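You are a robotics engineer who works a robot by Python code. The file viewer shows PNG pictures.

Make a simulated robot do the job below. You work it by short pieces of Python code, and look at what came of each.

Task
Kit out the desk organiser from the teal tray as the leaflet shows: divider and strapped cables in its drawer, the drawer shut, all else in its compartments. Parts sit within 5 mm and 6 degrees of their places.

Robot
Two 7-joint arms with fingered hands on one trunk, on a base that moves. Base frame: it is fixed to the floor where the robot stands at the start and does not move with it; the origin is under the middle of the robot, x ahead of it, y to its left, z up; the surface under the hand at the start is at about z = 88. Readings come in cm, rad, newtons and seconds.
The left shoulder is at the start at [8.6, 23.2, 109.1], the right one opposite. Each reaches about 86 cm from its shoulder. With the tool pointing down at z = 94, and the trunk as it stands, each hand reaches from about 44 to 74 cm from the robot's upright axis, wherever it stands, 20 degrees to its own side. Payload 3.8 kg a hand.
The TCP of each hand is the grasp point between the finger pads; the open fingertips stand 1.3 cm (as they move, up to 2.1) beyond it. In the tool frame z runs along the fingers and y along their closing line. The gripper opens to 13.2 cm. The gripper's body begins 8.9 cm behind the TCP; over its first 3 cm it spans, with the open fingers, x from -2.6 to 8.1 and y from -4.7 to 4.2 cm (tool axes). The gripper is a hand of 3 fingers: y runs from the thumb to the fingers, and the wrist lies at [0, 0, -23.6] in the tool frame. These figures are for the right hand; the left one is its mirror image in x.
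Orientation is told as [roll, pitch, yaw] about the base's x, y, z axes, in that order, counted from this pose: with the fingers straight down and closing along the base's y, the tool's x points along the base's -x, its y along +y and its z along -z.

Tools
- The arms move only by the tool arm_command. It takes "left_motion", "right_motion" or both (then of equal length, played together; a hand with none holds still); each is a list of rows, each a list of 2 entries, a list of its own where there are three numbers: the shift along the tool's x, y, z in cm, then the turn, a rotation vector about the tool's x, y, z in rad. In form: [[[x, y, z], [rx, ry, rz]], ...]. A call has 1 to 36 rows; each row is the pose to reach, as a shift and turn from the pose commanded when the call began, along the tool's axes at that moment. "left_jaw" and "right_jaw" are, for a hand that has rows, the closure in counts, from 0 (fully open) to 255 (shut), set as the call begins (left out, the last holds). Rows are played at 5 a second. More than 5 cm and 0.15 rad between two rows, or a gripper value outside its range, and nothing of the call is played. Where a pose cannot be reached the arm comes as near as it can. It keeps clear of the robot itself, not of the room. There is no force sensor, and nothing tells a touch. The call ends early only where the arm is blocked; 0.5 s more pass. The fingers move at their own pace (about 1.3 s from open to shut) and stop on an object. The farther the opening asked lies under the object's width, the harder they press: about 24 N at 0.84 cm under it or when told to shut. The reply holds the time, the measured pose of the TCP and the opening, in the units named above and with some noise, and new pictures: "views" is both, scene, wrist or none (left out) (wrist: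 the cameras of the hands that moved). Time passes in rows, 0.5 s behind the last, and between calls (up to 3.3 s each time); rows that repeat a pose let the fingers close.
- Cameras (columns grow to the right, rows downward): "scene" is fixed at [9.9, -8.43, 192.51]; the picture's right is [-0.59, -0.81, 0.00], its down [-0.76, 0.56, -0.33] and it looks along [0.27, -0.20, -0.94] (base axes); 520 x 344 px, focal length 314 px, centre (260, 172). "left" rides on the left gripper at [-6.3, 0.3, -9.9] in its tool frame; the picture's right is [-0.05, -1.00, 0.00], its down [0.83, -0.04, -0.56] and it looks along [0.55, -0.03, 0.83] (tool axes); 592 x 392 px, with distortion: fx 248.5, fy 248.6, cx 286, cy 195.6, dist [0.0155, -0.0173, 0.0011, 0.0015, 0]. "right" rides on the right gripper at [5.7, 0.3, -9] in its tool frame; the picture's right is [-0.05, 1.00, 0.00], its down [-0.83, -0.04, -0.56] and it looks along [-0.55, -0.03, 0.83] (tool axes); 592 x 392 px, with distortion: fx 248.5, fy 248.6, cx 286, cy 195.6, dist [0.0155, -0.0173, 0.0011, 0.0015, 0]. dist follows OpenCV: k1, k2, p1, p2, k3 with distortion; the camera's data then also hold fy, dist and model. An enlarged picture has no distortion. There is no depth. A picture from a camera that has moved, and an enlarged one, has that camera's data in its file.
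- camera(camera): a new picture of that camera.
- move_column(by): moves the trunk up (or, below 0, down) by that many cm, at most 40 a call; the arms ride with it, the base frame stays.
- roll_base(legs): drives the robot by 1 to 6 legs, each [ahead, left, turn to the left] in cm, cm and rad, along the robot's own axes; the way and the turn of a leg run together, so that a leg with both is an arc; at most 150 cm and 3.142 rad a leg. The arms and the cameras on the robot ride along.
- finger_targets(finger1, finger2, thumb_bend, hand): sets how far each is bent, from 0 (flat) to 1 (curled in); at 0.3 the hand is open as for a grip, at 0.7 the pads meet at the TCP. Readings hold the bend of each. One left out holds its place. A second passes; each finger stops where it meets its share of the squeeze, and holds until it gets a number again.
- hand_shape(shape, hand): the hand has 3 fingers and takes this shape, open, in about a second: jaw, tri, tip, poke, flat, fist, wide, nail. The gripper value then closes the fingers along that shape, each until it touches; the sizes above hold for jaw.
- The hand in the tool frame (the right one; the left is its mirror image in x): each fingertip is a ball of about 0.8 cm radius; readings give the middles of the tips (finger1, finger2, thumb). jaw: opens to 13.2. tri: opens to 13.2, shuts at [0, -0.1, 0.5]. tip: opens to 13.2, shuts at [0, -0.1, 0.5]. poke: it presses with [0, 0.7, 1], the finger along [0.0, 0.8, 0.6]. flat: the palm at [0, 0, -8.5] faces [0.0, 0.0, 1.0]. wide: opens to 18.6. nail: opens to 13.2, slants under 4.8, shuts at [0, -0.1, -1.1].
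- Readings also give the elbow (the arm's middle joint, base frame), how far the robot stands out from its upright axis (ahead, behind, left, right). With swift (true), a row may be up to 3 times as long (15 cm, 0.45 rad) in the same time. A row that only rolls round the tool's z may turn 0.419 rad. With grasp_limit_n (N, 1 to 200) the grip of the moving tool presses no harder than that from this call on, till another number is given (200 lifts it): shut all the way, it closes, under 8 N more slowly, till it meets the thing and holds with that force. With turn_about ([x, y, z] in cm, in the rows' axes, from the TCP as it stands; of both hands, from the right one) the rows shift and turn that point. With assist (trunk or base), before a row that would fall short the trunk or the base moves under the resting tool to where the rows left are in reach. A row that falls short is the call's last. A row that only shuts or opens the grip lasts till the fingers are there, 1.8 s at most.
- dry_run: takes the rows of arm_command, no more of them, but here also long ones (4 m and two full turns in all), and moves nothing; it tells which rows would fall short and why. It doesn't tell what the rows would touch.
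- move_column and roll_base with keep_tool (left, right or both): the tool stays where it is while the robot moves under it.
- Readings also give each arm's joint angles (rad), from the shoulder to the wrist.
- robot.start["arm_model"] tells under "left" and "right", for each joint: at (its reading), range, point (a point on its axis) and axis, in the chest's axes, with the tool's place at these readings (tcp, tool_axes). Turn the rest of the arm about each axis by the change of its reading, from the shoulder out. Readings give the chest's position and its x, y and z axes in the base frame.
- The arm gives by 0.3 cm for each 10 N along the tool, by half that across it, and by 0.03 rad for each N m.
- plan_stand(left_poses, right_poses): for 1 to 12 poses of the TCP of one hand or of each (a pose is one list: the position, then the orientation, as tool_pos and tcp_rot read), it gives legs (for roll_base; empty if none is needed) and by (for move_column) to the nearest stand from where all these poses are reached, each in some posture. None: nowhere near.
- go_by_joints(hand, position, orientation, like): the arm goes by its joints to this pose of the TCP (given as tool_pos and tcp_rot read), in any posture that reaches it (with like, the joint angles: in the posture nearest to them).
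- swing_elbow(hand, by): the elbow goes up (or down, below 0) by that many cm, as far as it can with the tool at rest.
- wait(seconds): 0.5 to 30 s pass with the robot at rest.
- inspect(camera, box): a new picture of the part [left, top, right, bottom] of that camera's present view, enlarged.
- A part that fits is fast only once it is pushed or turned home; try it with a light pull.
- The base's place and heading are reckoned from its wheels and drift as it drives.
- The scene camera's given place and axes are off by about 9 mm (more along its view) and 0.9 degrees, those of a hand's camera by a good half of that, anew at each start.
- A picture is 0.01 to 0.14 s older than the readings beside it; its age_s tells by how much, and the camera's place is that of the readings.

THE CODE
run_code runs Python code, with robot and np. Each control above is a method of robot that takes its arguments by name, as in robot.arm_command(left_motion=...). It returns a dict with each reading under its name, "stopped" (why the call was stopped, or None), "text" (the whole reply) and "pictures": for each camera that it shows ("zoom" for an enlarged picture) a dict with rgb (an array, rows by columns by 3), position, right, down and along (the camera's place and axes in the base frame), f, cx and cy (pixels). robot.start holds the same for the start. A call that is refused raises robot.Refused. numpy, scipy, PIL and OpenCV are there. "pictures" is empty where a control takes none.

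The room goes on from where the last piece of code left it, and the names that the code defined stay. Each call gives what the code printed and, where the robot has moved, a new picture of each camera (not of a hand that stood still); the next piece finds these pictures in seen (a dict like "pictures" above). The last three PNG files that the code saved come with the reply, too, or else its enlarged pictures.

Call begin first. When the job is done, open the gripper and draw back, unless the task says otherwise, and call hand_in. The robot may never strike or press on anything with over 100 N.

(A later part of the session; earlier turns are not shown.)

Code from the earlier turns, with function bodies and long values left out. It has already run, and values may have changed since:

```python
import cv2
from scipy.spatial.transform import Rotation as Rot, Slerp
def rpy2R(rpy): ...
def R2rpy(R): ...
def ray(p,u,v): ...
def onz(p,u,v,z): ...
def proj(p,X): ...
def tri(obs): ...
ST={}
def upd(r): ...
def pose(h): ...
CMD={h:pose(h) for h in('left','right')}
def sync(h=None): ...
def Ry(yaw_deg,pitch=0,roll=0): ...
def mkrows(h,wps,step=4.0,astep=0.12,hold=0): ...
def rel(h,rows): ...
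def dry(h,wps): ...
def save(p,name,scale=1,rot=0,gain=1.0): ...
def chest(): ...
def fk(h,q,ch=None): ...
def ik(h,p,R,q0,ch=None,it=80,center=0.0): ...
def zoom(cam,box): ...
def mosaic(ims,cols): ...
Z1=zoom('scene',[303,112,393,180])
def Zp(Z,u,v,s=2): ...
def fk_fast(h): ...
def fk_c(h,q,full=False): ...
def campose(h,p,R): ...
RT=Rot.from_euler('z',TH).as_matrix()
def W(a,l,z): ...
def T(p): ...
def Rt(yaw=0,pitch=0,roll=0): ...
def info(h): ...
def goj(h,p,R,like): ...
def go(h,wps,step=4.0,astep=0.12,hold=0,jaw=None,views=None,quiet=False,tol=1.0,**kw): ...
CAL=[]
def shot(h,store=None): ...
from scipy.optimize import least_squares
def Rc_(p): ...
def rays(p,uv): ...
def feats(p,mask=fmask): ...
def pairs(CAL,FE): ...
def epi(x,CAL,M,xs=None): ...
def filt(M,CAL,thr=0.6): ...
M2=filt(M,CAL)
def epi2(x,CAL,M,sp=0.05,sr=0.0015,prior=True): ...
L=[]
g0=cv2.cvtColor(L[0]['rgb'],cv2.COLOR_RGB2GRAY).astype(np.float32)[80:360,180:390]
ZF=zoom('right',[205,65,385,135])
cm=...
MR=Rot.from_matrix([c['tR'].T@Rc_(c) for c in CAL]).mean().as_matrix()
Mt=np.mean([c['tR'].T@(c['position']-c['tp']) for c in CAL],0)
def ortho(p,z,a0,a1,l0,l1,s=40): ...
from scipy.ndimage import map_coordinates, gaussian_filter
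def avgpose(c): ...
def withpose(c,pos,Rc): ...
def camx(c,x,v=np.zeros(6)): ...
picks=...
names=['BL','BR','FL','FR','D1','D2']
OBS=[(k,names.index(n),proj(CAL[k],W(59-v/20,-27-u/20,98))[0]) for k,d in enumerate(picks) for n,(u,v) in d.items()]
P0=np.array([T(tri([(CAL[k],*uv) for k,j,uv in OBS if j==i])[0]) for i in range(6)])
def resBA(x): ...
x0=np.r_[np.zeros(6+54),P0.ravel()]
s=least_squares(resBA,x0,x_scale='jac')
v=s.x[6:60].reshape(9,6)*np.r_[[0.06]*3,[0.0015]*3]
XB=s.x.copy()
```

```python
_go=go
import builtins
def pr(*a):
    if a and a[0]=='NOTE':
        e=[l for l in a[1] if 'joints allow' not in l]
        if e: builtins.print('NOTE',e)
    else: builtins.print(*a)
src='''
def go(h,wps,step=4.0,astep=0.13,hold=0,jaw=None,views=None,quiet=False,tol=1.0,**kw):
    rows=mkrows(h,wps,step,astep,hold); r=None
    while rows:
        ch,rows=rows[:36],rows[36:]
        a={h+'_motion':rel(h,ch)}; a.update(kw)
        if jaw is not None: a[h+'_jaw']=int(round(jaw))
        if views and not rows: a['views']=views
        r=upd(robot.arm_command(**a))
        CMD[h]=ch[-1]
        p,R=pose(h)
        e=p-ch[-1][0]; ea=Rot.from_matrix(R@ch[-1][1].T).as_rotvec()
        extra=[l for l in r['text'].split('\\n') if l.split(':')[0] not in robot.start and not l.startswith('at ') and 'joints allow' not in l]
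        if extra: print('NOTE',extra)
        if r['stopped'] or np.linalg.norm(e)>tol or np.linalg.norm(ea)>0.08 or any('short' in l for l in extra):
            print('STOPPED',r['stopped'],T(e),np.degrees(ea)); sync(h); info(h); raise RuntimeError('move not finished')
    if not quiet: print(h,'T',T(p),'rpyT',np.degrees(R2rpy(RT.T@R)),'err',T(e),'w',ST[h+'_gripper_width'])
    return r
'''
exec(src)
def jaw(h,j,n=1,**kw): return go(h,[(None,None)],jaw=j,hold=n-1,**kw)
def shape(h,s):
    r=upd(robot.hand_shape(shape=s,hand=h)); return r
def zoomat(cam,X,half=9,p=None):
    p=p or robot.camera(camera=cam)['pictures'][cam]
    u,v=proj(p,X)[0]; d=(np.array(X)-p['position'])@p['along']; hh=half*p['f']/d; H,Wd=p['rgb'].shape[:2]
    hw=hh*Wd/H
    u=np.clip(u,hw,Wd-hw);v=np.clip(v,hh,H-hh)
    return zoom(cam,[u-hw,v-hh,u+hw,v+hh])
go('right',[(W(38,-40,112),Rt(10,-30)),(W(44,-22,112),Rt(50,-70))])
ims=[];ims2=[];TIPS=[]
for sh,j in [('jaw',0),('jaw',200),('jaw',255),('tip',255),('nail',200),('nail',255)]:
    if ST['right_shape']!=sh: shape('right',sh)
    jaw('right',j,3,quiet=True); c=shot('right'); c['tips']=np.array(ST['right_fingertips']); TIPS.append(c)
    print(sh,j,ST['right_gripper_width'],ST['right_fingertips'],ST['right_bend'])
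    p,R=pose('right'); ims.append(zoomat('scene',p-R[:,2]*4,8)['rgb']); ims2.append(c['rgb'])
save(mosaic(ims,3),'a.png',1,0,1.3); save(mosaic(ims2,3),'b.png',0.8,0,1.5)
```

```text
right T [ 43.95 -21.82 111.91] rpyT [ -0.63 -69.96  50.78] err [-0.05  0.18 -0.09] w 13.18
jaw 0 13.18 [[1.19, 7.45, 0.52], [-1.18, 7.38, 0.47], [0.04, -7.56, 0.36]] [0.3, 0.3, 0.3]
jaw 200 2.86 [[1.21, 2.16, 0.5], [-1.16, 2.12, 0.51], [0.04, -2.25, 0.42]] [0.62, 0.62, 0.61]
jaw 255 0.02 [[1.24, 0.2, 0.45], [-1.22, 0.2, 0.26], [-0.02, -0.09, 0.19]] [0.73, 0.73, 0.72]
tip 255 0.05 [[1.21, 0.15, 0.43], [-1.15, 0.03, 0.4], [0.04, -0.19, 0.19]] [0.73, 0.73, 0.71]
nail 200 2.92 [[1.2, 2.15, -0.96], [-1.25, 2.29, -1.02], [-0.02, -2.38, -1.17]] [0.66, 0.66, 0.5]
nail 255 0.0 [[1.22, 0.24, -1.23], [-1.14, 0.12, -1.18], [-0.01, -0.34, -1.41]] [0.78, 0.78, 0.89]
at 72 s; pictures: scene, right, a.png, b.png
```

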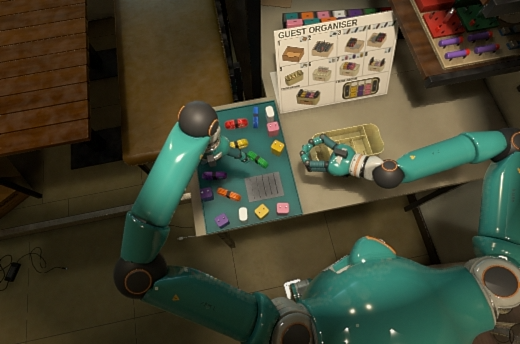

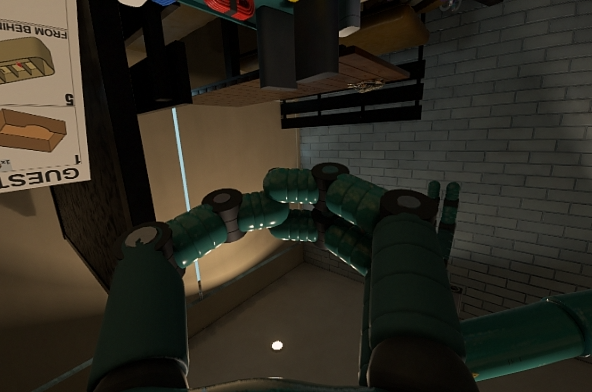

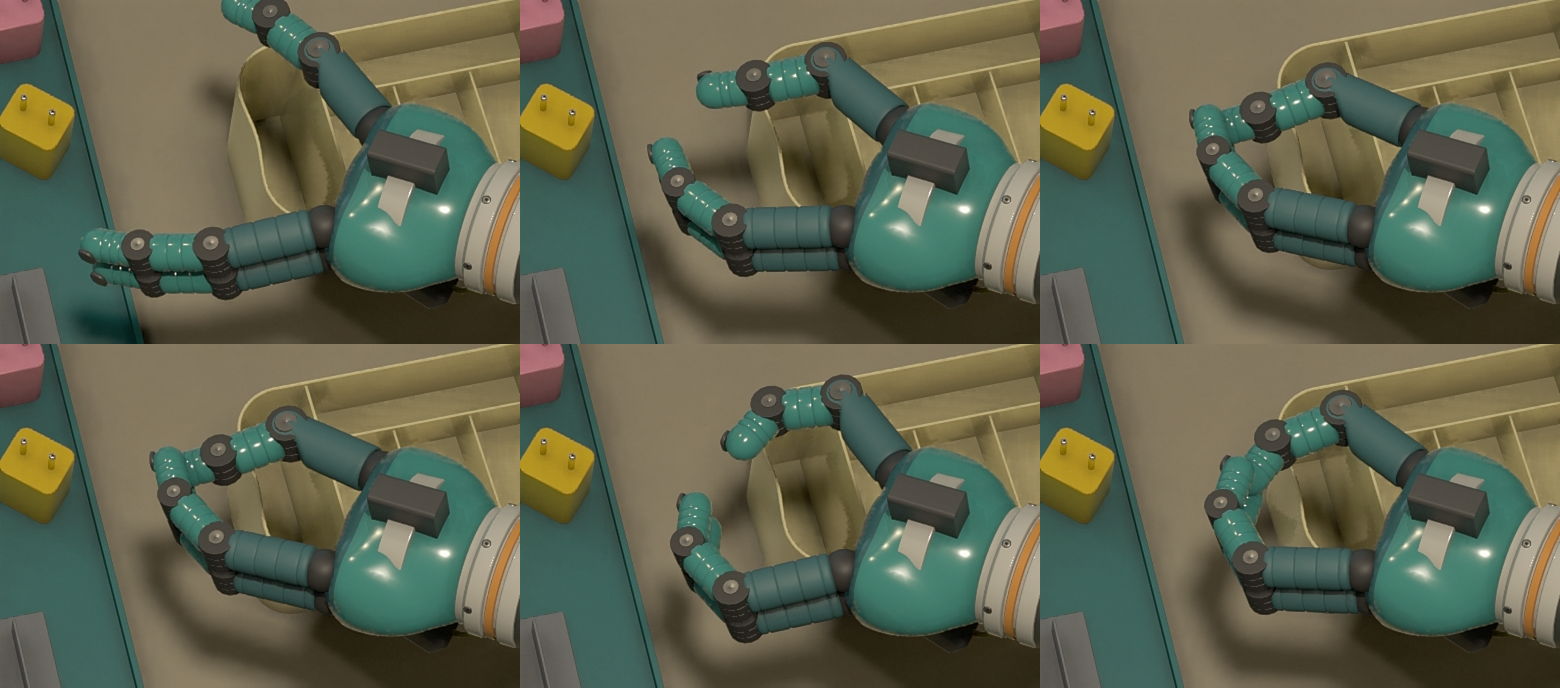

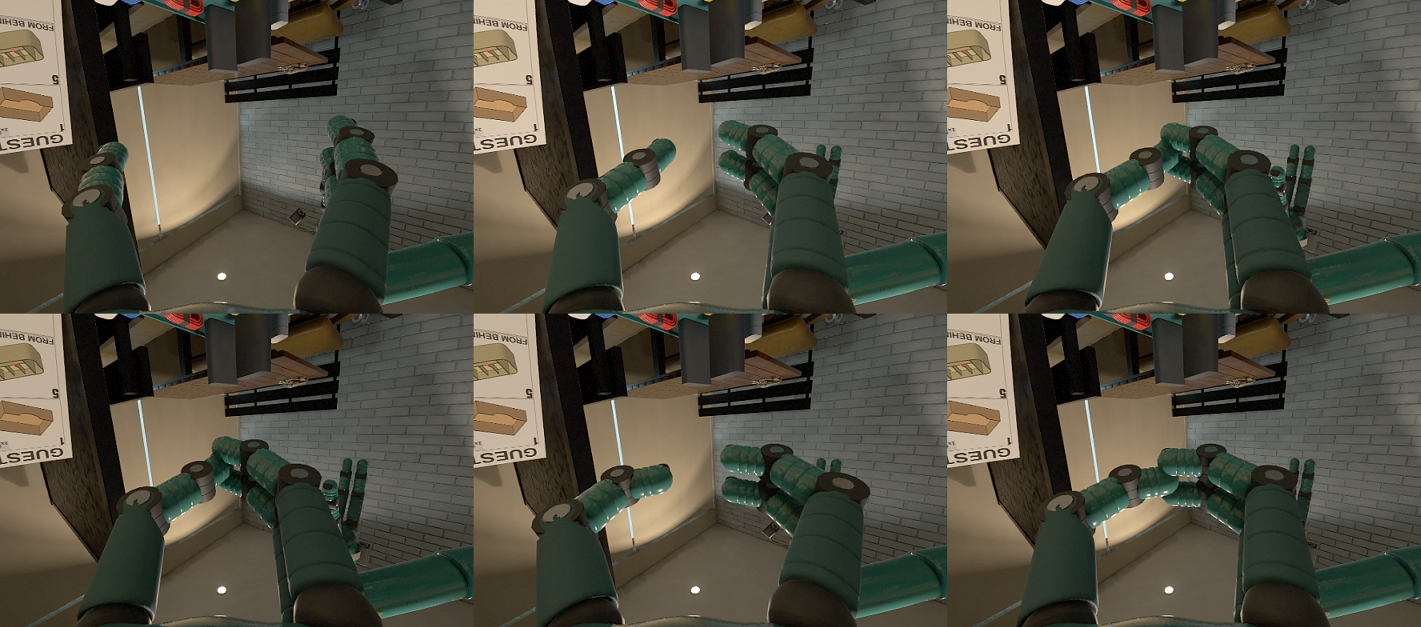

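```python
def toolcam(x):
    Rc=MR@Rot.from_rotvec(x[3:6]).as_matrix()
    return withpose(CAL[0],Mt+x[:3],Rc)
def tipover(c,x,box=(100,120,480,260),s=3):
    tc=toolcam(x); im=(255*(c['rgb']/255.)**(1/1.8)).astype(np.uint8)
    im=cv2.resize(im,None,fx=s,fy=s,interpolation=cv2.INTER_CUBIC)
    for t in c['tips']:
        d=t-tc['position']; n=d/np.linalg.norm(d); e1=np.cross(n,[1,0,0.]);e1/=np.linalg.norm(e1);e2=np.cross(n,e1)
        th=np.linspace(0,2*np.pi,30)[:,None]
        for u,v in proj(tc,t+0.8*(np.cos(th)*e1+np.sin(th)*e2)): cv2.circle(im,(int((u+.5)*s),int((v+.5)*s)),1,(255,0,0),-1)
    return im[box[1]*s:box[3]*s,box[0]*s:box[2]*s]
save(mosaic([tipover(TIPS[i],XB) for i in (0,1,4)],1),'a.png')
```

```text
at 72 s; pictures: a.png
```

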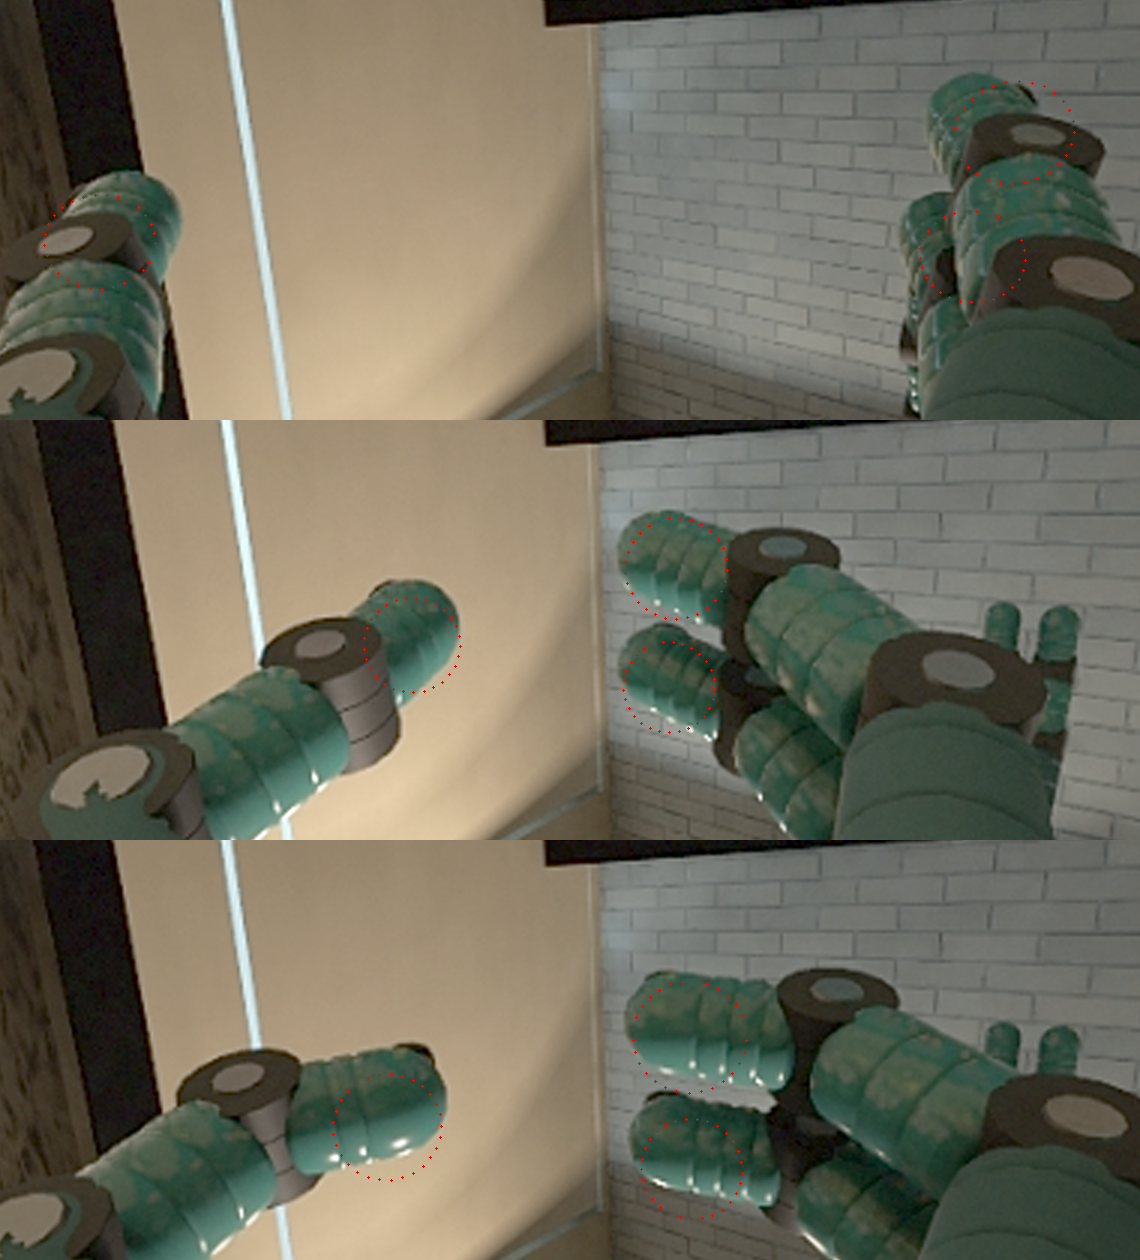

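```python
tp=[(0,0,977,122),(0,1,942,236),(0,2,133,219),(1,0,668,141),(1,1,663,248),(1,2,413,206),(4,0,680,184),(4,1,676,305),(4,2,397,256)]
def resT(x): 
    tc=toolcam(x); return np.concatenate([(proj(tc,TIPS[k]['tips'][j])[0]-[100+u/3-.5,120+v/3-.5]) for k,j,u,v in tp])/1.5
s1=least_squares(lambda t:resT(np.r_[t,XB[3:6]]),XB[:3]); print(s1.x,s1.fun*1.5)
def resAll(x):
    r=resBA(x); r[-6:-3]=x[:3]/2.0
    return np.r_[r,resT(x)]
s=least_squares(resAll,XB,x_scale='jac')
print(s.x[:3],np.degrees(s.x[3:6]),s.cost,np.sqrt(np.diag(np.linalg.inv(s.jac.T@s.jac)))[:6]*[1,1,1,57,57,57])
v=s.x[6:60].reshape(9,6)*np.r_[[0.06]*3,[0.0015]*3]
print(np.c_[v[:,:3]@RT,np.degrees(v[:,3:]@RT)]); print(s.x[60:].reshape(6,3)); print(resT(s.x)*1.5)
XC=s.x.copy()
```

```text
[ 1.48  0.27 -2.08] [ 0.1  -0.28 -0.06  0.5  -0.84  1.36 -0.93 -1.71 -1.15 -0.08  2.49  0.54 -1.31 -1.65  1.21 -0.77  0.57  2.28]
[ 1.4   0.24 -2.01] [-0.16  0.33  0.01] 597.7045778233941 [0.03 0.03 0.05 0.05 0.1  0.13]
[[ 0.06  0.04 -0.02 -0.13  0.05  0.02]
 [-0.04  0.15  0.15 -0.13  0.06 -0.03]
 [ 0.06 -0.04  0.21  0.22  0.04 -0.07]
 [ 0.04 -0.01  0.22  0.02  0.15  0.07]
 [ 0.   -0.04 -0.11 -0.05 -0.09  0.03]
 [-0.01  0.02 -0.2   0.11 -0.05 -0.05]
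 [-0.11 -0.12 -0.22 -0.02 -0.12  0.  ]
 [ 0.02  0.01 -0.02 -0.11 -0.02  0.1 ]
 [-0.02 -0.01 -0.01  0.02  0.04 -0.09]]
[[ 53.62 -33.44  97.97]
 [ 53.7  -47.    97.75]
 [ 42.81 -33.42  97.91]
 [ 42.76 -47.04  97.52]
 [ 50.39 -37.92  96.61]
 [ 50.38 -42.45  96.54]]
[ 1.59 -0.86  1.12  0.26 -1.79  0.67 -0.29 -2.41 -0.66 -0.43  2.38 -0.05 -0.57 -2.28  1.8  -0.99  0.38  1.8 ]
at 72 s; pictures: none, as the robot has not moved
```

```python
MX={'right':XC[:6].copy()}
MRs={'right':MR};Mts={'right':Mt}
def fix(p,h='right',tp=None):
    Rk=Rc_(p)@MRs[h].T; pk=np.array(p['position'])-Rk@Mts[h]
    if tp is None: tp=pose(h)
    P=(pk+tp[0])/2; R=Rot.from_matrix([Rk,tp[1]]).mean().as_matrix(); x=MX[h]
    d=withpose(p,P+R@(Mts[h]+x[:3]),R@MRs[h]@Rot.from_rotvec(x[3:6]).as_matrix()); d['tp'],d['tR']=P,R
    return d
def cam(h='right',box=None):
    p=robot.camera(camera=h)['pictures'][h] if box is None else zoom(h,box)
    return fix(p,h)
def onplane(p,u,v,n,d):
    o,r=ray(p,u,v); o=T(o);r=T(r); n=np.array(n,float); return o+r*(d-o@n)/(r@n)
ZFc=fix(ZF,'right',(L[-1]['tp'],L[-1]['tR']))
def unrot(Z,u,v,s=2): H,Wd=Z['rgb'].shape[:2]; return Wd-1-((u+.5)/s-.5),H-1-((v+.5)/s-.5)
for n,uv in dict(openTL=(114,279),openTR=(1085,230),openBL=(185,509),openBR=(1042,463),drBL=(192,514),drBR=(1036,467),nL=(410,265),nR=(795,245),nB=(600,333),rimL=(50,38),rimM=(427,21)).items():
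    print(n,onplane(ZFc,*unrot(ZFc,*uv),(1,0,0),42.75))
shape('right','jaw'); jaw('right',0,1,quiet=True)
go('right',[(W(37,-38,112),Rt(10,-30)),(W(37,-40.2,100),Rt(0,-10)),(W(37,-40.2,93),Rt(0,-10))])
upd(robot.wait(seconds=0.5))
F0=cam(); u,v=proj(F0,W(42.8,-40.2,91.5))[0]
F1=cam('right',[u-130,v-86,u+130,v+86]); save(F1,'a.png',2,2,1.5)
```

```text
openTL [ 42.75 -33.44  93.61]
openTR [ 42.75 -46.79  93.59]
openBL [ 42.75 -33.53  88.55]
openBR [ 42.75 -46.69  88.52]
drBL [ 42.75 -33.62  88.41]
drBR [ 42.75 -46.61  88.43]
nL [ 42.75 -37.47  93.59]
nR [ 42.75 -42.76  93.59]
nB [ 42.75 -40.01  92.01]
rimL [ 42.75 -33.48  97.88]
rimM [ 42.75 -38.11  97.87]
right T [ 37.09 -40.6   93.27] rpyT [  0.17 -10.08   0.13] err [ 0.09 -0.4   0.27] w 13.13
at 79 s; pictures: scene, right, a.png
```

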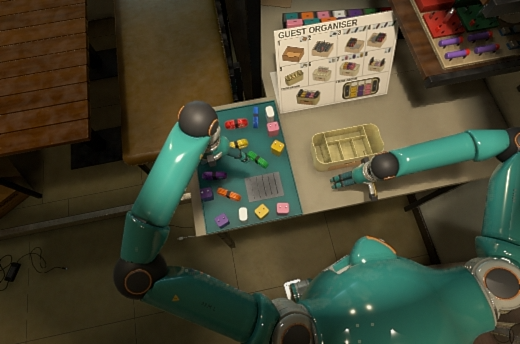

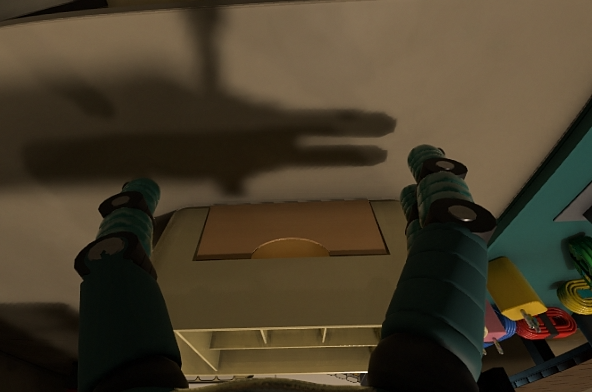

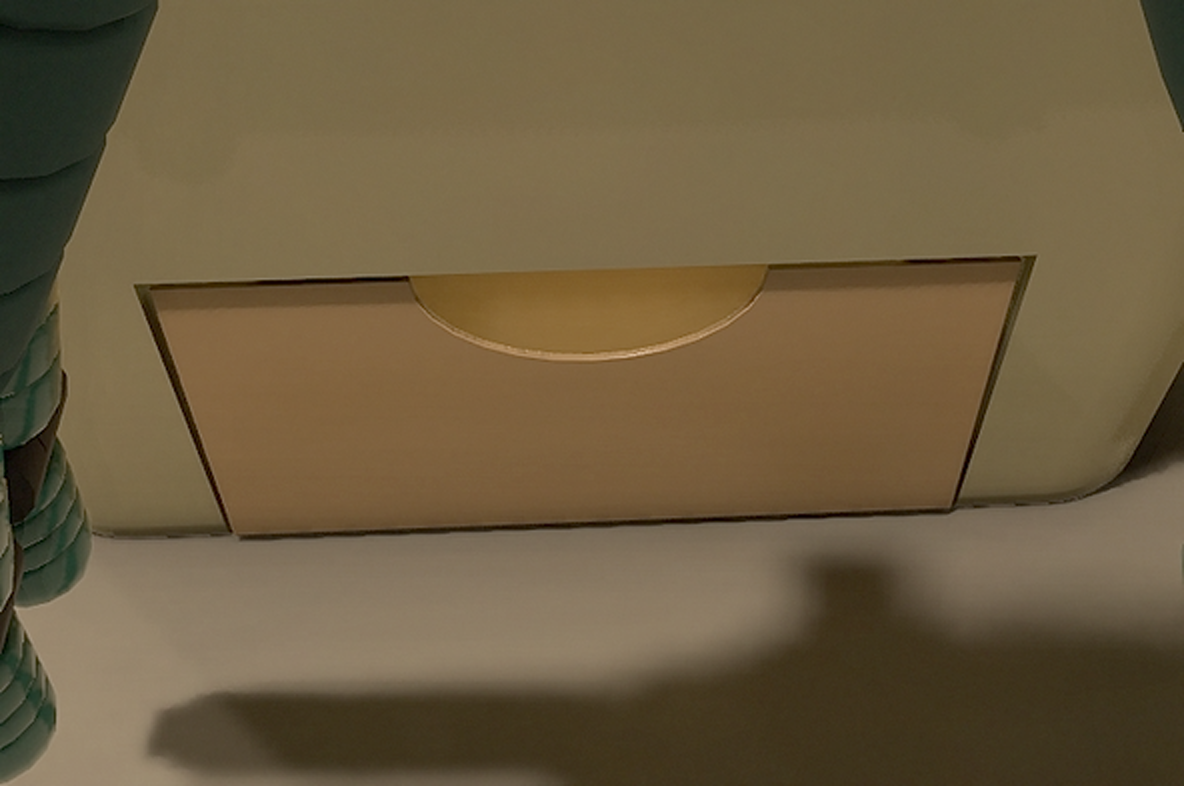

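```python
info('right')
A_=dict(openTL=(114,279),openTR=(1085,230),openBL=(185,509),openBR=(1042,463),drBL=(192,514),drBR=(1036,467),nL=(410,265),nR=(795,245),nB=(600,333))
B_=dict(openTL=(135,284),openTR=(1036,255),openBL=(231,531),openBR=(957,505),drBL=(238,535),drBR=(951,510),nL=(409,276),nR=(768,265),nB=(588,361))
for n in A_:
    X,res=tri([(ZFc,*unrot(ZFc,*A_[n])),(F1,*unrot(F1,*B_[n]))]); print(n,T(X),res, onplane(F1,*unrot(F1,*B_[n]),(1,0,0),42.75))
print(T(ZFc['position']),T(F1['position']))
```

```text
right T [ 37.07 -40.61  93.3 ] rpyT [  0.17 -10.08   0.13] w 13.13 q [1.74, 0.974, -1.517, 2.166, 1.426, -1.316, 0.009] elb [ 29.02 -69.26 123.84]
openTL [ 42.44 -33.69  94.  ] [0.1 0.1] [ 42.75 -33.66  93.83]
openTR [ 42.38 -46.68  93.97] [0.03 0.03] [ 42.75 -46.88  93.73]
openBL [ 42.5  -33.76  88.95] [0.1 0.1] [ 42.75 -33.76  88.75]
openBR [ 42.44 -46.59  88.94] [0.02 0.02] [ 42.75 -46.76  88.62]
drBL [ 42.45 -33.87  88.89] [0.11 0.11] [ 42.75 -33.86  88.64]
drBR [ 42.5  -46.54  88.76] [0.03 0.03] [ 42.75 -46.68  88.5 ]
nL [ 42.35 -37.62  94.03] [0.07 0.07] [ 42.75 -37.63  93.78]
nR [ 42.36 -42.76  93.99] [0.06 0.06] [ 42.75 -42.9   93.73]
nB [ 42.42 -40.11  92.39] [0.09 0.09] [ 42.75 -40.2   92.13]
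[ 26.94 -40.52 110.98] [ 28.22 -40.03 102.88]
at 79 s; pictures: none, as the robot has not moved
```

```python
from scipy.optimize import minimize
def Rz(d): c,s_=np.cos(np.radians(d)),np.sin(np.radians(d)); return np.array([[c,-s_,0],[s_,c,0],[0,0,1]])
def place(P,x): return (np.asarray(P,float)@Rz(x[3]).T+np.asarray(x[:3]))@RT.T   # x=(a,l,z,yaw) in table frame -> base
def gray(p,sig=0.6): return gaussian_filter(np.log(p['rgb'].astype(float).mean(2)+8),sig)
def samp(g,uv): return map_coordinates(g,[uv[:,1],uv[:,0]],order=1,mode='constant',cval=np.nan)
ORG=[((-5.43,-6.5,0),(-5.43,6.5,0)),((5.43,-6.5,0),(5.43,6.5,0)),((-5.1,6.79,0),(5.1,6.79,0)),((-5.1,-6.79,0),(5.1,-6.79,0)),
     ((2.17,-6,-1.23),(2.17,6,-1.23)),((-4.8,2.265,-1.23),(1.9,2.265,-1.23)),((-4.8,-2.265,-1.23),(1.9,-2.265,-1.23))]
def segpts(segs,d=0.25):
    P=[];N=[]
    for a,b in segs:
        a=np.array(a,float);b=np.array(b,float);n=max(2,int(np.linalg.norm(b-a)/d)); t=(b-a)/np.linalg.norm(b-a)
        P.append(a+(b-a)*np.linspace(0,1,n)[:,None]); nn=np.cross(t,[0,0,1.]); N.append(np.tile(nn/(np.linalg.norm(nn)+1e-9),(n,1)))
    return np.vstack(P),np.vstack(N)
def ridge_score(x,views,P,N,w):
    sc=0
    for p,g in views:
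        c=samp(g,proj(p,place(P,x)));l=samp(g,proj(p,place(P+N*w,x)));r_=samp(g,proj(p,place(P-N*w,x)))
        v=np.minimum(c-l,c-r_)*0.6+0.2*(2*c-l-r_)
        sc+=np.nansum(np.tanh(v/0.2))
    return sc/len(P)/len(views)
def fit_ridge(ps,segs,x0,rng=1.0,w=0.17,fixz=False,yr=2.0):
    P,N=segpts(segs); x=np.array(x0,float)
    pxcm=lambda p:p['f']/np.linalg.norm(W(*x[:3])-p['position'])
    V=[(p,gray(p,max(0.6,0.07*pxcm(p)))) for p in ps]
    best=[]
    for dy in np.arange(-yr,yr+.01,1.0):
      for dz in ([0] if fixz else [-0.3,0.3]):
        xa=x+[0,0,dz,dy]
        for ax in (0,1,0):
            ds=np.arange(-rng,rng+.01,0.08); e=np.eye(4)[ax]; xb=xa.copy(); xb[ax]=x[ax]
            ss=[ridge_score(xb+d*e,V,P[::2],N[::2],w*1.3) for d in ds]; xa=xb+ds[np.argmax(ss)]*e
        best.append((max(ss),xa))
    x=max(best,key=lambda t:t[0])[1]
    V=[(p,gray(p,max(0.5,0.03*pxcm(p)))) for p in ps]
    m=np.array([1,1,0 if fixz else 1,1.])
    for it in range(2):
        o=minimize(lambda d:-ridge_score(x+d*m,V,P,N,w),np.zeros(4),method='Nelder-Mead',options=dict(initial_simplex=np.vstack([np.zeros(4),np.diag([.06,.06,.2,.4])]),xatol=2e-3,fatol=1e-5)); x=x+o.x*m
    return x,-o.fun
def overlay(p,lines,s=1,gain=1.4,rot=2):
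    im=(255*(p['rgb']/255.)**(1/gain)).astype(np.uint8); im=np.ascontiguousarray(cv2.resize(im,None,fx=s,fy=s,interpolation=cv2.INTER_CUBIC))
    for X,col in lines:
        for u,v in proj(p,X):
            u,v=int(round((u+.5)*s-.5)),int(round((v+.5)*s-.5))
            if 0<=u<im.shape[1] and 0<=v<im.shape[0]: im[v,u]=col
    return np.rot90(im,rot)
for c in CAL[:8]:
    print(*fit_ridge([fix(c,'right',(c['tp'],c['tR']))],ORG,[48.2,-40.2,97.8,0],0.6,yr=0))
print(*fit_ridge([Z1],ORG,[49.2,-40.2,97.8,0],1.0,fixz=True))
go('right',[(W(38,-40.2,108),Rt(0,-5)),(W(42,-42,112),Rt(0,0))])
r=upd(robot.roll_base(legs=[[-10,0,0]])); sync(); info('right'); info('left'); print(r['stopped'],T(ST['robot x, y, heading'][:2]+[0]),np.degrees(ST['robot x, y, heading'][2]))
save(np.zeros((8,8,3),np.uint8),'a.png')
```

```text
[ 48.19 -40.14  97.91  -0.05] 0.669123742531115
[ 48.26 -40.28  97.95  -0.16] 0.5543960877920208
[ 48.18 -40.24  97.87  -0.34] 0.6432900127635929
[ 48.24 -40.22  97.93  -0.15] 0.608965965201292
[ 48.21 -40.04  97.85  -0.29] 0.7178056750185107
[ 48.17 -40.14  97.88   0.02] 0.7081118772849779
[ 48.28 -39.95  97.98  -0.14] 0.7321205938711908
[ 48.59 -40.11  97.52  -0.3 ] 0.5289591419012293
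[ 49.32 -40.27  97.8    0.55] 0.941201267470651
right T [ 42.24 -42.   112.33] rpyT [ 0.11 -0.23  0.36] err [0.24 0.   0.33] w 13.13
right T [ 32.1  -41.9  112.22] rpyT [ 0.11 -0.23  0.19] w 13.13 q [2.0, 1.002, -1.326, 1.691, 1.96, -1.676, -0.433] elb [ 17.11 -67.97 131.46]
left T [ 31.63   2.06 117.93] rpyT [-0.17  0.11  0.19] w 13.17 q [2.072, 1.449, -1.426, 1.635, -1.138, 1.826, -0.885] elb [  7.79  18.17 132.82]
None [-12.42 -29.76   0.  ] -25.553917662834717
at 82 s; pictures: scene, right, left, a.png
```

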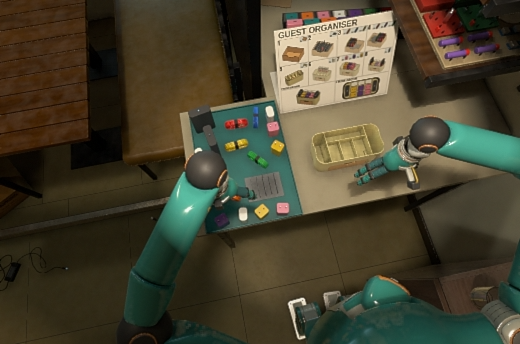

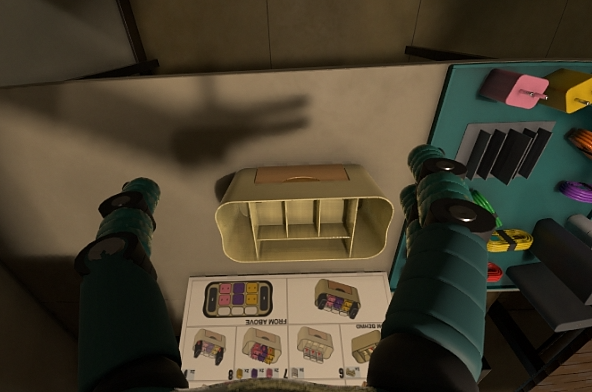

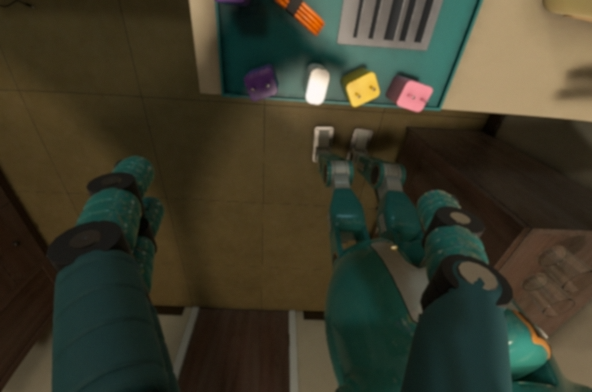

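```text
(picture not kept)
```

```python
def boxfor(p,X,pad=8):
    uv=proj(p,X); u0,v0=uv.min(0)-pad; u1,v1=uv.max(0)+pad; H,Wd=p['rgb'].shape[:2]
    w=min(max(u1-u0,(v1-v0)*Wd/H),Wd); h=w*H/Wd; uc=np.clip((u0+u1)/2,w/2,Wd-w/2); vc=np.clip((v0+v1)/2,h/2,H-h/2)
    return [max(0,uc-w/2),max(0,vc-h/2),min(Wd,uc+w/2),min(H,vc+h/2)]
def settle(t=0.5): return upd(robot.wait(seconds=t))
def locate_org(x0,h='right',rng=1.2,segs=None):
    segs=segs or ORG
    settle(); p=cam(h); Z=cam(h,boxfor(p,place(segpts(ORG)[0],x0),18))
    x,sc=fit_ridge([Z],segs,x0,rng); print('org',x,'%.2f'%sc); return x,Z
go('right',[(W(47,-41,110),Rt(0))])
XO,Zo=locate_org([48.2,-40.15,97.9,-0.1])
go('right',[(W(36,-56,108),Rt(0))])
CL=[]
for a,l,z,yw,pt in [(48,-30,114,0,0),(50,-37,111,0,0),(48,-36,111,45,0),(47,-34,110,85,0),(46,-32,116,60,0),(48,-37,111,-35,0)]:
    try: go('left',[(W(a,l,z),Rt(yw,pt))],astep=0.14)
    except RuntimeError: continue
    shot('left',CL); CL[-1]['tips']=np.array(ST['left_fingertips'])
info('left')
save(mosaic([c['rgb'] for c in CL],3),'a.png',0.8,0,1.2)
```

```text
right T [ 46.79 -41.15 110.11] rpyT [0.17 0.17 0.25] err [-0.21 -0.15  0.11] w 13.13
org [ 48.08 -40.11  97.61  -0.  ] 0.52
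right T [ 35.89 -56.17 108.14] rpyT [ 0.11 -0.06  0.31] err [-0.11 -0.17  0.14] w 13.13
NOTE ['left hand out of reach, approached as far as the arm can: row 10 (row 10: the arm is stretched; short by 2.3 cm and 0.0 rad)']
STOPPED None [-1.18  2.02  0.52] [-0.16  0.07  0.08]
left T [ 46.82 -27.98 114.52] rpyT [-0.17  0.    0.08] w 13.17 q [2.149, 0.22, -1.616, 0.229, -1.112, 1.819, -1.087] elb [ 20.22 -16.98 129.44]
NOTE ['left hand out of reach, approached as far as the arm can: row 1 (row 1: the arm is stretched; short by 3.3 cm and 0.0 rad)']
STOPPED None [-3.33  8.94  3.28] [-0.16  0.07  0.08]
left T [ 46.67 -28.06 114.28] rpyT [-0.17  0.    0.08] w 13.17 q [2.147, 0.22, -1.616, 0.234, -1.114, 1.817, -1.086] elb [ 20.27 -16.89 129.36]
NOTE ['left hand out of reach, approached as far as the arm can: row 1 (row 1: the arm is stretched; short by 0.9 cm and 0.07 rad)']
STOPPED None [-1.43  7.3   2.95] [ -0.23   0.12 -41.31]
left T [ 46.57 -28.7  113.95] rpyT [-0.23  0.11  3.69] w 13.17 q [2.147, 0.195, -1.616, 0.204, -1.112, 1.817, -1.025] elb [ 19.88 -17.75 129.02]
NOTE ['left hand out of reach, approached as far as the arm can: row 3 (row 3: the arm is stretched; short by 0.4 cm and 0.07 rad)']
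STOPPED None [-0.55  4.26  3.09] [ -0.26  -0.28 -62.81]
left T [ 46.45 -29.74 113.09] rpyT [-0.34 -0.11 22.19] w 13.17 q [2.131, 0.166, -1.553, 0.188, -1.178, 1.808, -0.688] elb [ 20.13 -18.6  128.63]
NOTE ['left hand out of reach, approached as far as the arm can: row 1 (row 1: the arm is stretched; short by 0.4 cm and 0.07 rad)']
STOPPED None [ 0.44  2.   -2.5 ] [ -0.26  -0.14 -34.14]
left T [ 46.44 -30.   113.5 ] rpyT [-0.29 -0.06 25.86] w 13.17 q [2.138, 0.159, -1.553, 0.178, -1.176, 1.813, -0.628] elb [ 20.1  -18.93 128.51]
NOTE ['left hand out of reach, approached as far as the arm can: row 1 (row 1: the arm is stretched; short by 0.7 cm and 0.087 rad)']
STOPPED None [-1.78  6.71  2.2 ] [-0.32  0.05 58.45]
left T [ 46.22 -30.29 113.2 ] rpyT [-0.29 -0.11 23.45] w 13.17 q [2.131, 0.126, -1.477, 0.122, -1.258, 1.826, -0.689] elb [ 19.45 -19.65 128.51]
left T [ 46.22 -30.29 113.2 ] rpyT [-0.29 -0.11 23.45] w 13.17 q [2.131, 0.126, -1.477, 0.122, -1.258, 1.826, -0.689] elb [ 19.45 -19.65 128.51]
Traceback (most recent call last):
  File "code28", line 20, in <module>
    save(mosaic([c['rgb'] for c in CL],3),'a.png',0.8,0,1.2)
         ~~~~~~^^^^^^^^^^^^^^^^^^^^^^^^^^
  File "code6", line 7, in mosaic
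    return np.vstack([np.hstack(ims[i:i+cols]) for i in range(0,len(ims),cols)])
           ~~~~~~~~~^^^^^^^^^^^^^^^^^^^^^^^^^^^^^^^^^^^^^^^^^^^^^^^^^^^^^^^^^^^^
ValueError: need at least one array to concatenate
at 92 s; pictures: scene, right, left, 140_zoom.png
```

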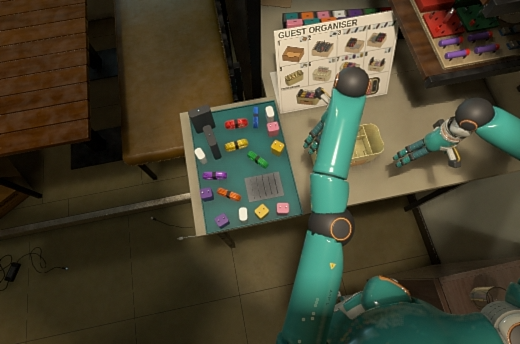

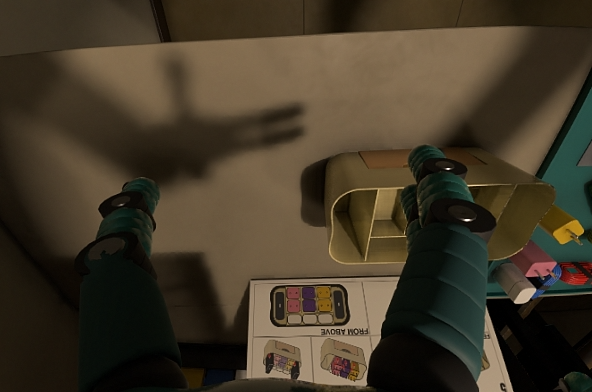

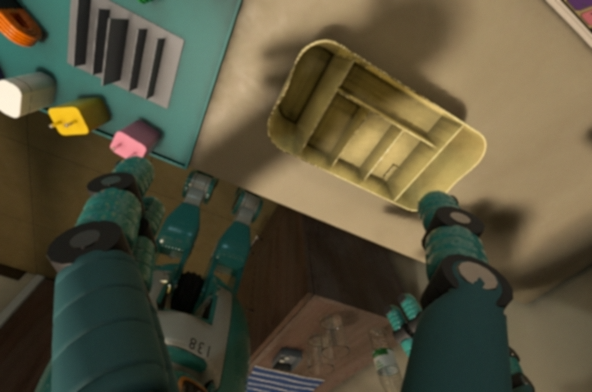

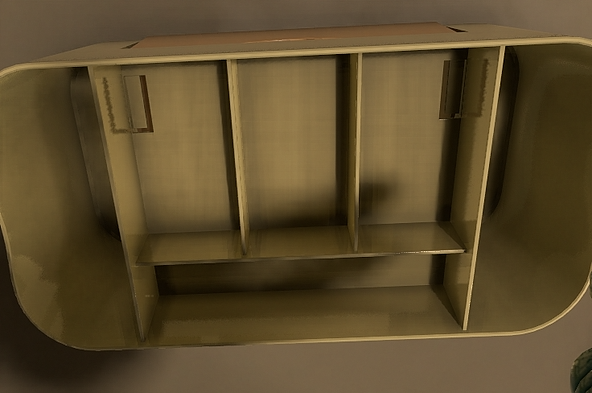

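```python
def reach(h,wps,verbose=True,q=None):
    q=np.array(ST[h+'_joint angles']) if q is None else q; ok=True; worst=9; j4=9
    for p,R in mkrows(h,wps,6,0.3):
        q,e,m,el=ik(h,p,R,q,center=0.05,it=45); worst=min(worst,m); j4=min(j4,q[3])
        if e>0.004: ok=False;break
    if verbose: print('reach',ok,'margin %.2f'%worst,'j4min %.2f'%j4,q,'elb',T(el))
    return ok
def Rw(yaw,ta=0,tl=0):
    # yaw about vertical, then lean the fingers forward by ta and to the left by tl (table frame)
    return RT@Rot.from_rotvec(np.radians([tl,-ta,0])).as_matrix()@rpy2R([0,0,np.radians(yaw)])
CL=[]
for a,l,z,yw,ta,tl in [(43,-30,112,25,5,-5),(45,-36,109,45,10,-15),(46,-33,109,85,10,-15),(47,-38,109,0,15,-15),(48,-38,111,-30,20,-15),(42,-26,116,70,0,-5)]:
    wp=[(W(a,l,z),Rw(yw,ta,tl))]
    if not reach('left',wp): continue
    go('left',wp,astep=0.14)
    shot('left',CL); CL[-1]['tips']=np.array(ST['left_fingertips'])
    c=CL[-1]; c['zoom']=zoom('left',boxfor(c,place(segpts(ORG)[0],XO),25))
save(mosaic([c['zoom']['rgb'][:392] for c in CL],3),'a.png',0.7,0,1.0)
```

```text
reach False margin 0.01 j4min 0.04 [ 2.12 -0.39 -1.59  0.04 -1.4   2.   -1.64] elb [ 11.17 -31.88 120.66]
reach False margin 0.01 j4min 0.04 [ 2.15 -0.39 -1.51  0.04 -1.33  1.97 -1.28] elb [ 10.84 -32.09 121.44]
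reach False margin 0.01 j4min 0.04 [ 2.14 -0.39 -1.53  0.04 -1.36  2.   -1.12] elb [ 10.94 -32.03 121.21]
reach False margin 0.01 j4min 0.04 [ 2.16 -0.39 -1.51  0.04 -1.34  1.91 -1.68] elb [ 10.73 -32.16 121.69]
reach False margin 0.01 j4min 0.04 [ 2.16 -0.39 -1.54  0.04 -1.38  1.93 -1.61] elb [ 10.74 -32.15 121.65]
reach False margin 0.01 j4min 0.04 [ 2.14 -0.39 -1.58  0.04 -1.38  2.   -1.19] elb [ 10.95 -32.02 121.17]
Traceback (most recent call last):
  File "code29", line 19, in <module>
    save(mosaic([c['zoom']['rgb'][:392] for c in CL],3),'a.png',0.7,0,1.0)
         ~~~~~~^^^^^^^^^^^^^^^^^^^^^^^^^^^^^^^^^^^^^^^^
  File "code6", line 7, in mosaic
    return np.vstack([np.hstack(ims[i:i+cols]) for i in range(0,len(ims),cols)])
           ~~~~~~~~~^^^^^^^^^^^^^^^^^^^^^^^^^^^^^^^^^^^^^^^^^^^^^^^^^^^^^^^^^^^^
ValueError: need at least one array to concatenate
at 92 s; pictures: none, as the robot has not moved
```

```python
go('left',[(W(41,-24,112),Rw(25,5,-5))]); info('left'); print(T(fk('left',ST['left_joint angles'])[0]))
CL=[]
for a,l,z,yw,ta,tl in [(43,-30,112,25,5,-5),(45,-36,109,45,10,-15),(46,-33,109,85,10,-15),(47,-38,109,0,15,-15),(48,-38,111,-30,20,-15),(42,-26,116,70,0,-5)]:
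    wp=[(W(a,l,z),Rw(yw,ta,tl))]
    if not reach('left',wp): continue
    go('left',wp,astep=0.14)
    shot('left',CL); CL[-1]['tips']=np.array(ST['left_fingertips'])
    c=CL[-1]; c['zoom']=zoom('left',boxfor(c,place(segpts(ORG)[0],XO),25))
save(mosaic([c['zoom']['rgb'][:392] for c in CL],3),'a.png',0.7,0,1.0)
```

```text
left T [ 40.89 -23.89 112.08] rpyT [-6.59 -2.46 25.4 ] err [-0.11  0.11  0.08] w 13.17
left T [ 40.89 -23.89 112.08] rpyT [-6.59 -2.46 25.4 ] w 13.17 q [2.044, 0.792, -1.424, 1.33, -1.223, 1.546, -0.143] elb [ 20.25   1.7  131.67]
[ 40.85 -23.81 112.06]
reach True margin 0.46 j4min 1.06 [ 2.09  0.57 -1.47  1.06 -1.2   1.55 -0.19] elb [ 21.34  -5.7  131.46]
left T [ 42.84 -29.71 112.16] rpyT [-6.59 -2.41 25.29] err [-0.16  0.29  0.16] w 13.17
reach True margin 0.56 j4min 1.07 [ 2.01  0.52 -1.42  1.08 -1.26  1.32  0.2 ] elb [ 22.32  -6.67 128.73]
left T [ 45.19 -35.86 109.03] rpyT [-17.53   3.32  44.54] err [0.19 0.14 0.03] w 13.17
reach True margin 0.69 j4min 1.09 [ 1.99  0.59 -1.43  1.1  -1.25  1.32  0.86] elb [ 22.28  -4.55 128.7 ]
left T [ 45.94 -32.8  109.11] rpyT [-11.63  13.92  83.73] err [-0.06  0.2   0.11] w 13.17
reach True margin 0.69 j4min 1.02 [ 2.    0.46 -1.4   1.02 -1.37  1.28 -0.57] elb [ 22.44  -8.65 128.04]
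left T [ 46.99 -37.91 109.06] rpyT [-15.07 -14.95   1.91] err [-0.01  0.09  0.06] w 13.17
reach True margin 0.73 j4min 1.03 [ 2.03  0.48 -1.39  1.06 -1.43  1.25 -1.05] elb [ 22.19  -8.22 129.  ]
left T [ 47.89 -37.84 111.09] rpyT [ -3.09 -24.92 -29.32] err [-0.11  0.16  0.09] w 13.17
reach True margin 0.34 j4min 1.00 [ 2.14  0.64 -1.49  1.   -1.08  1.67  0.49] elb [ 20.42  -4.15 133.46]
left T [ 42.01 -25.57 116.07] rpyT [-1.6   4.58 70.09] err [0.01 0.43 0.07] w 13.17
at 106 s; pictures: scene, left, a.png
```

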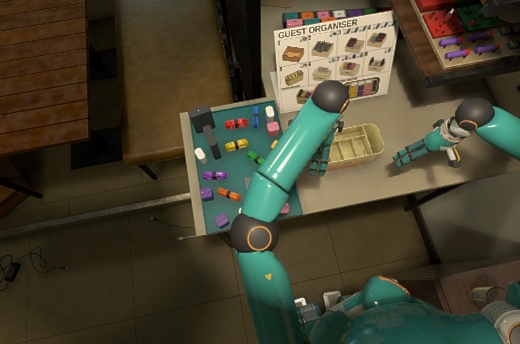

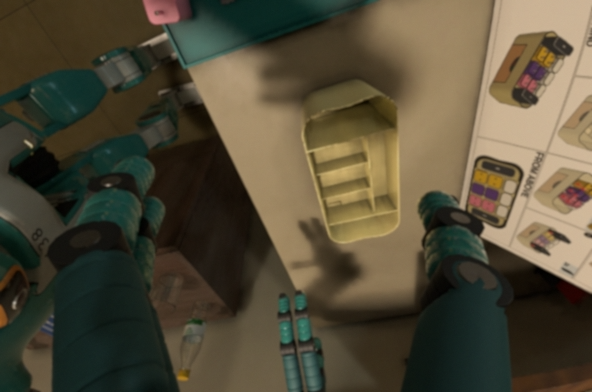

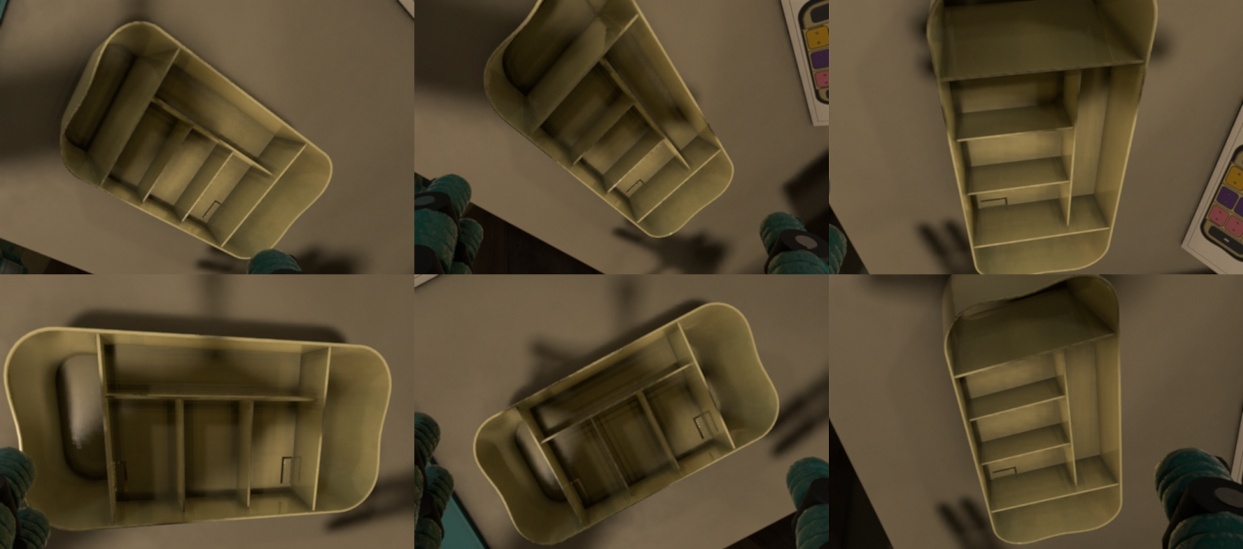

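```python
MRs['left']=Rot.from_matrix([c['tR'].T@Rc_(c) for c in CL]).mean().as_matrix(); Mts['left']=np.mean([c['tR'].T@(c['position']-c['tp']) for c in CL],0)
print(Mts['left'])
def tcam(h,x=None):
    x=MX[h] if x is None else x
    return withpose(CAL[0],Mts[h]+x[:3],MRs[h]@Rot.from_rotvec(x[3:6]).as_matrix())
tl_=np.array([[-1.22,7.38,0.5],[0.0,-7.55,0.36]])
s1=least_squares(lambda t:(proj(tcam('left',np.r_[t,0,0,0]),tl_)-[[135,173],[436,208]]).ravel(),np.zeros(3)); print(s1.x,s1.fun)
MX['left']=np.r_[s1.x,0,0,0]
fits=[]
for c in CL:
    x,sc_=fit_ridge([fix(c['zoom'],'left',(c['tp'],c['tR']))],ORG,XO+[0,0,0.2,0],1.0,yr=1); print(x,sc_); fits.append(x)
save(np.zeros((8,8,3),np.uint8),'a.png')
```

```text
[-6.2   0.33 -9.89]
[-1.02  0.19 -0.04] [ 0.03 -0.27 -0.03  0.29]
[ 48.1  -40.01  98.    -0.42] 0.5964818632692629
[ 48.2  -40.13  97.87  -0.64] 0.4472562767659881
[ 48.1  -39.81  98.22  -0.79] 0.39819805249512946
[ 48.21 -40.19  97.76  -0.43] 0.48674243143767865
[ 48.05 -40.15  97.92  -0.76] 0.5562077949597511
[ 48.15 -39.93  97.81  -0.42] 0.6200849887380655
at 106 s; pictures: a.png
```

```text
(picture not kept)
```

```python
XO=np.array([48.13,-40.08,97.85,-0.2])
RL=Rw(90,0,-15); RR=Rw(-90,50,0)
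reach('left',[(W(48.1,-31,105),RL),(W(48.1,-33,96.6),RL)])
reach('right',[(W(36,-46,106),Rw(-45,20)),(W(37,-40,101),RR),(W(38,-40,94.5),RR),(W(44,-40,94.5),RR),(W(33,-40,94.5),RR)])
dry('right',[(W(36,-46,106),Rw(-45,20)),(W(37,-40,101),RR),(W(38,-40,94.5),RR),(W(44,-40,94.5),RR),(W(33,-40,94.5),RR)]);
dry('left',[(W(48.1,-31,105),RL),(W(48.1,-33,96.6),RL)]);
```

```text
reach True margin 0.40 j4min 0.69 [ 1.81  0.36 -1.44  0.69 -1.2   1.35  0.68] elb [ 23.53  -9.87 120.58]
reach True margin 0.14 j4min 1.77 [ 1.23  0.83 -1.22  2.37  0.37 -1.75  1.63] elb [ 17.33 -69.78 108.66]
every row is in reach
right fingertips at the last pose, as now bent (base frame): [[18.1, -51.4, 99.8], [17.0, -53.6, 99.9], [8.8, -48.4, 88.5]]
every row is in reach
left fingertips at the last pose, as now bent (base frame): [[23.5, -46.1, 95.9], [22.5, -48.2, 96.5], [36.5, -53.4, 96.3]]
at 106 s; pictures: scene
```

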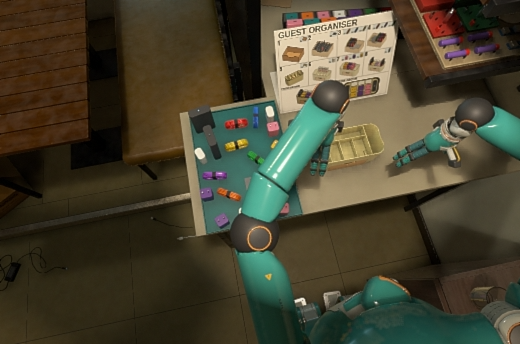

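```python
def ft(h,**k):
    r=upd(robot.finger_targets(hand=h,**k)); print(ST[h+'_fingertips'],ST[h+'_bend']); return r
def tips(h):
    p,R=pose(h); return np.array([T(p+R@np.array(t)) for t in ST[h+'_fingertips']])
go('left',[(W(48.1,-31,105),RL),(W(48.1,-32.7,99.5),RL,2)])
pL=cam('left'); print(fit_ridge([cam('left',boxfor(pL,place(segpts(ORG)[0],XO),10))],ORG,XO,0.4,yr=1))
go('left',[(W(48.1,-33.2,96.8),RL,1.5)])
print(tips('left'))
ft('right',finger1=0.2,finger2=0.2,thumb_bend=0.61)
go('right',[(W(35,-46,106),Rw(-45,20)),(W(35,-40,101),RR),(W(36,-40,95.5),RR)])
print(tips('right'))
save(zoomat('scene',W(44,-39,96),11),'a.png',2,0,1.3)
```

```text
left T [ 47.96 -32.69  99.44] rpyT [-0.29 14.73 90.09] err [-0.14  0.01 -0.06] w 13.17
(array([ 48.26, -40.35,  97.66,  -0.48]), np.float64(0.3211818202466058))
left T [ 48.15 -32.85  96.82] rpyT [-0.29 14.73 90.09] err [0.05 0.35 0.02] w 13.17
[[ 40.79 -31.76  95.96]
 [ 40.82 -34.14  96.66]
 [ 55.69 -32.94  96.55]]
[[1.14, 8.4, 0.07], [-1.17, 8.36, -0.03], [0.04, -4.19, 0.96]] [0.2, 0.2, 0.34]
right T [ 36.02 -40.22  95.5 ] rpyT [ 49.85   0.06 -89.88] err [ 0.02 -0.22  0.  ] w 9.08
[[ 41.49 -39.08 101.88]
 [ 41.53 -41.43 101.93]
 [ 34.91 -40.23  93.74]]
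at 114 s; pictures: scene, right, left, a.png
```

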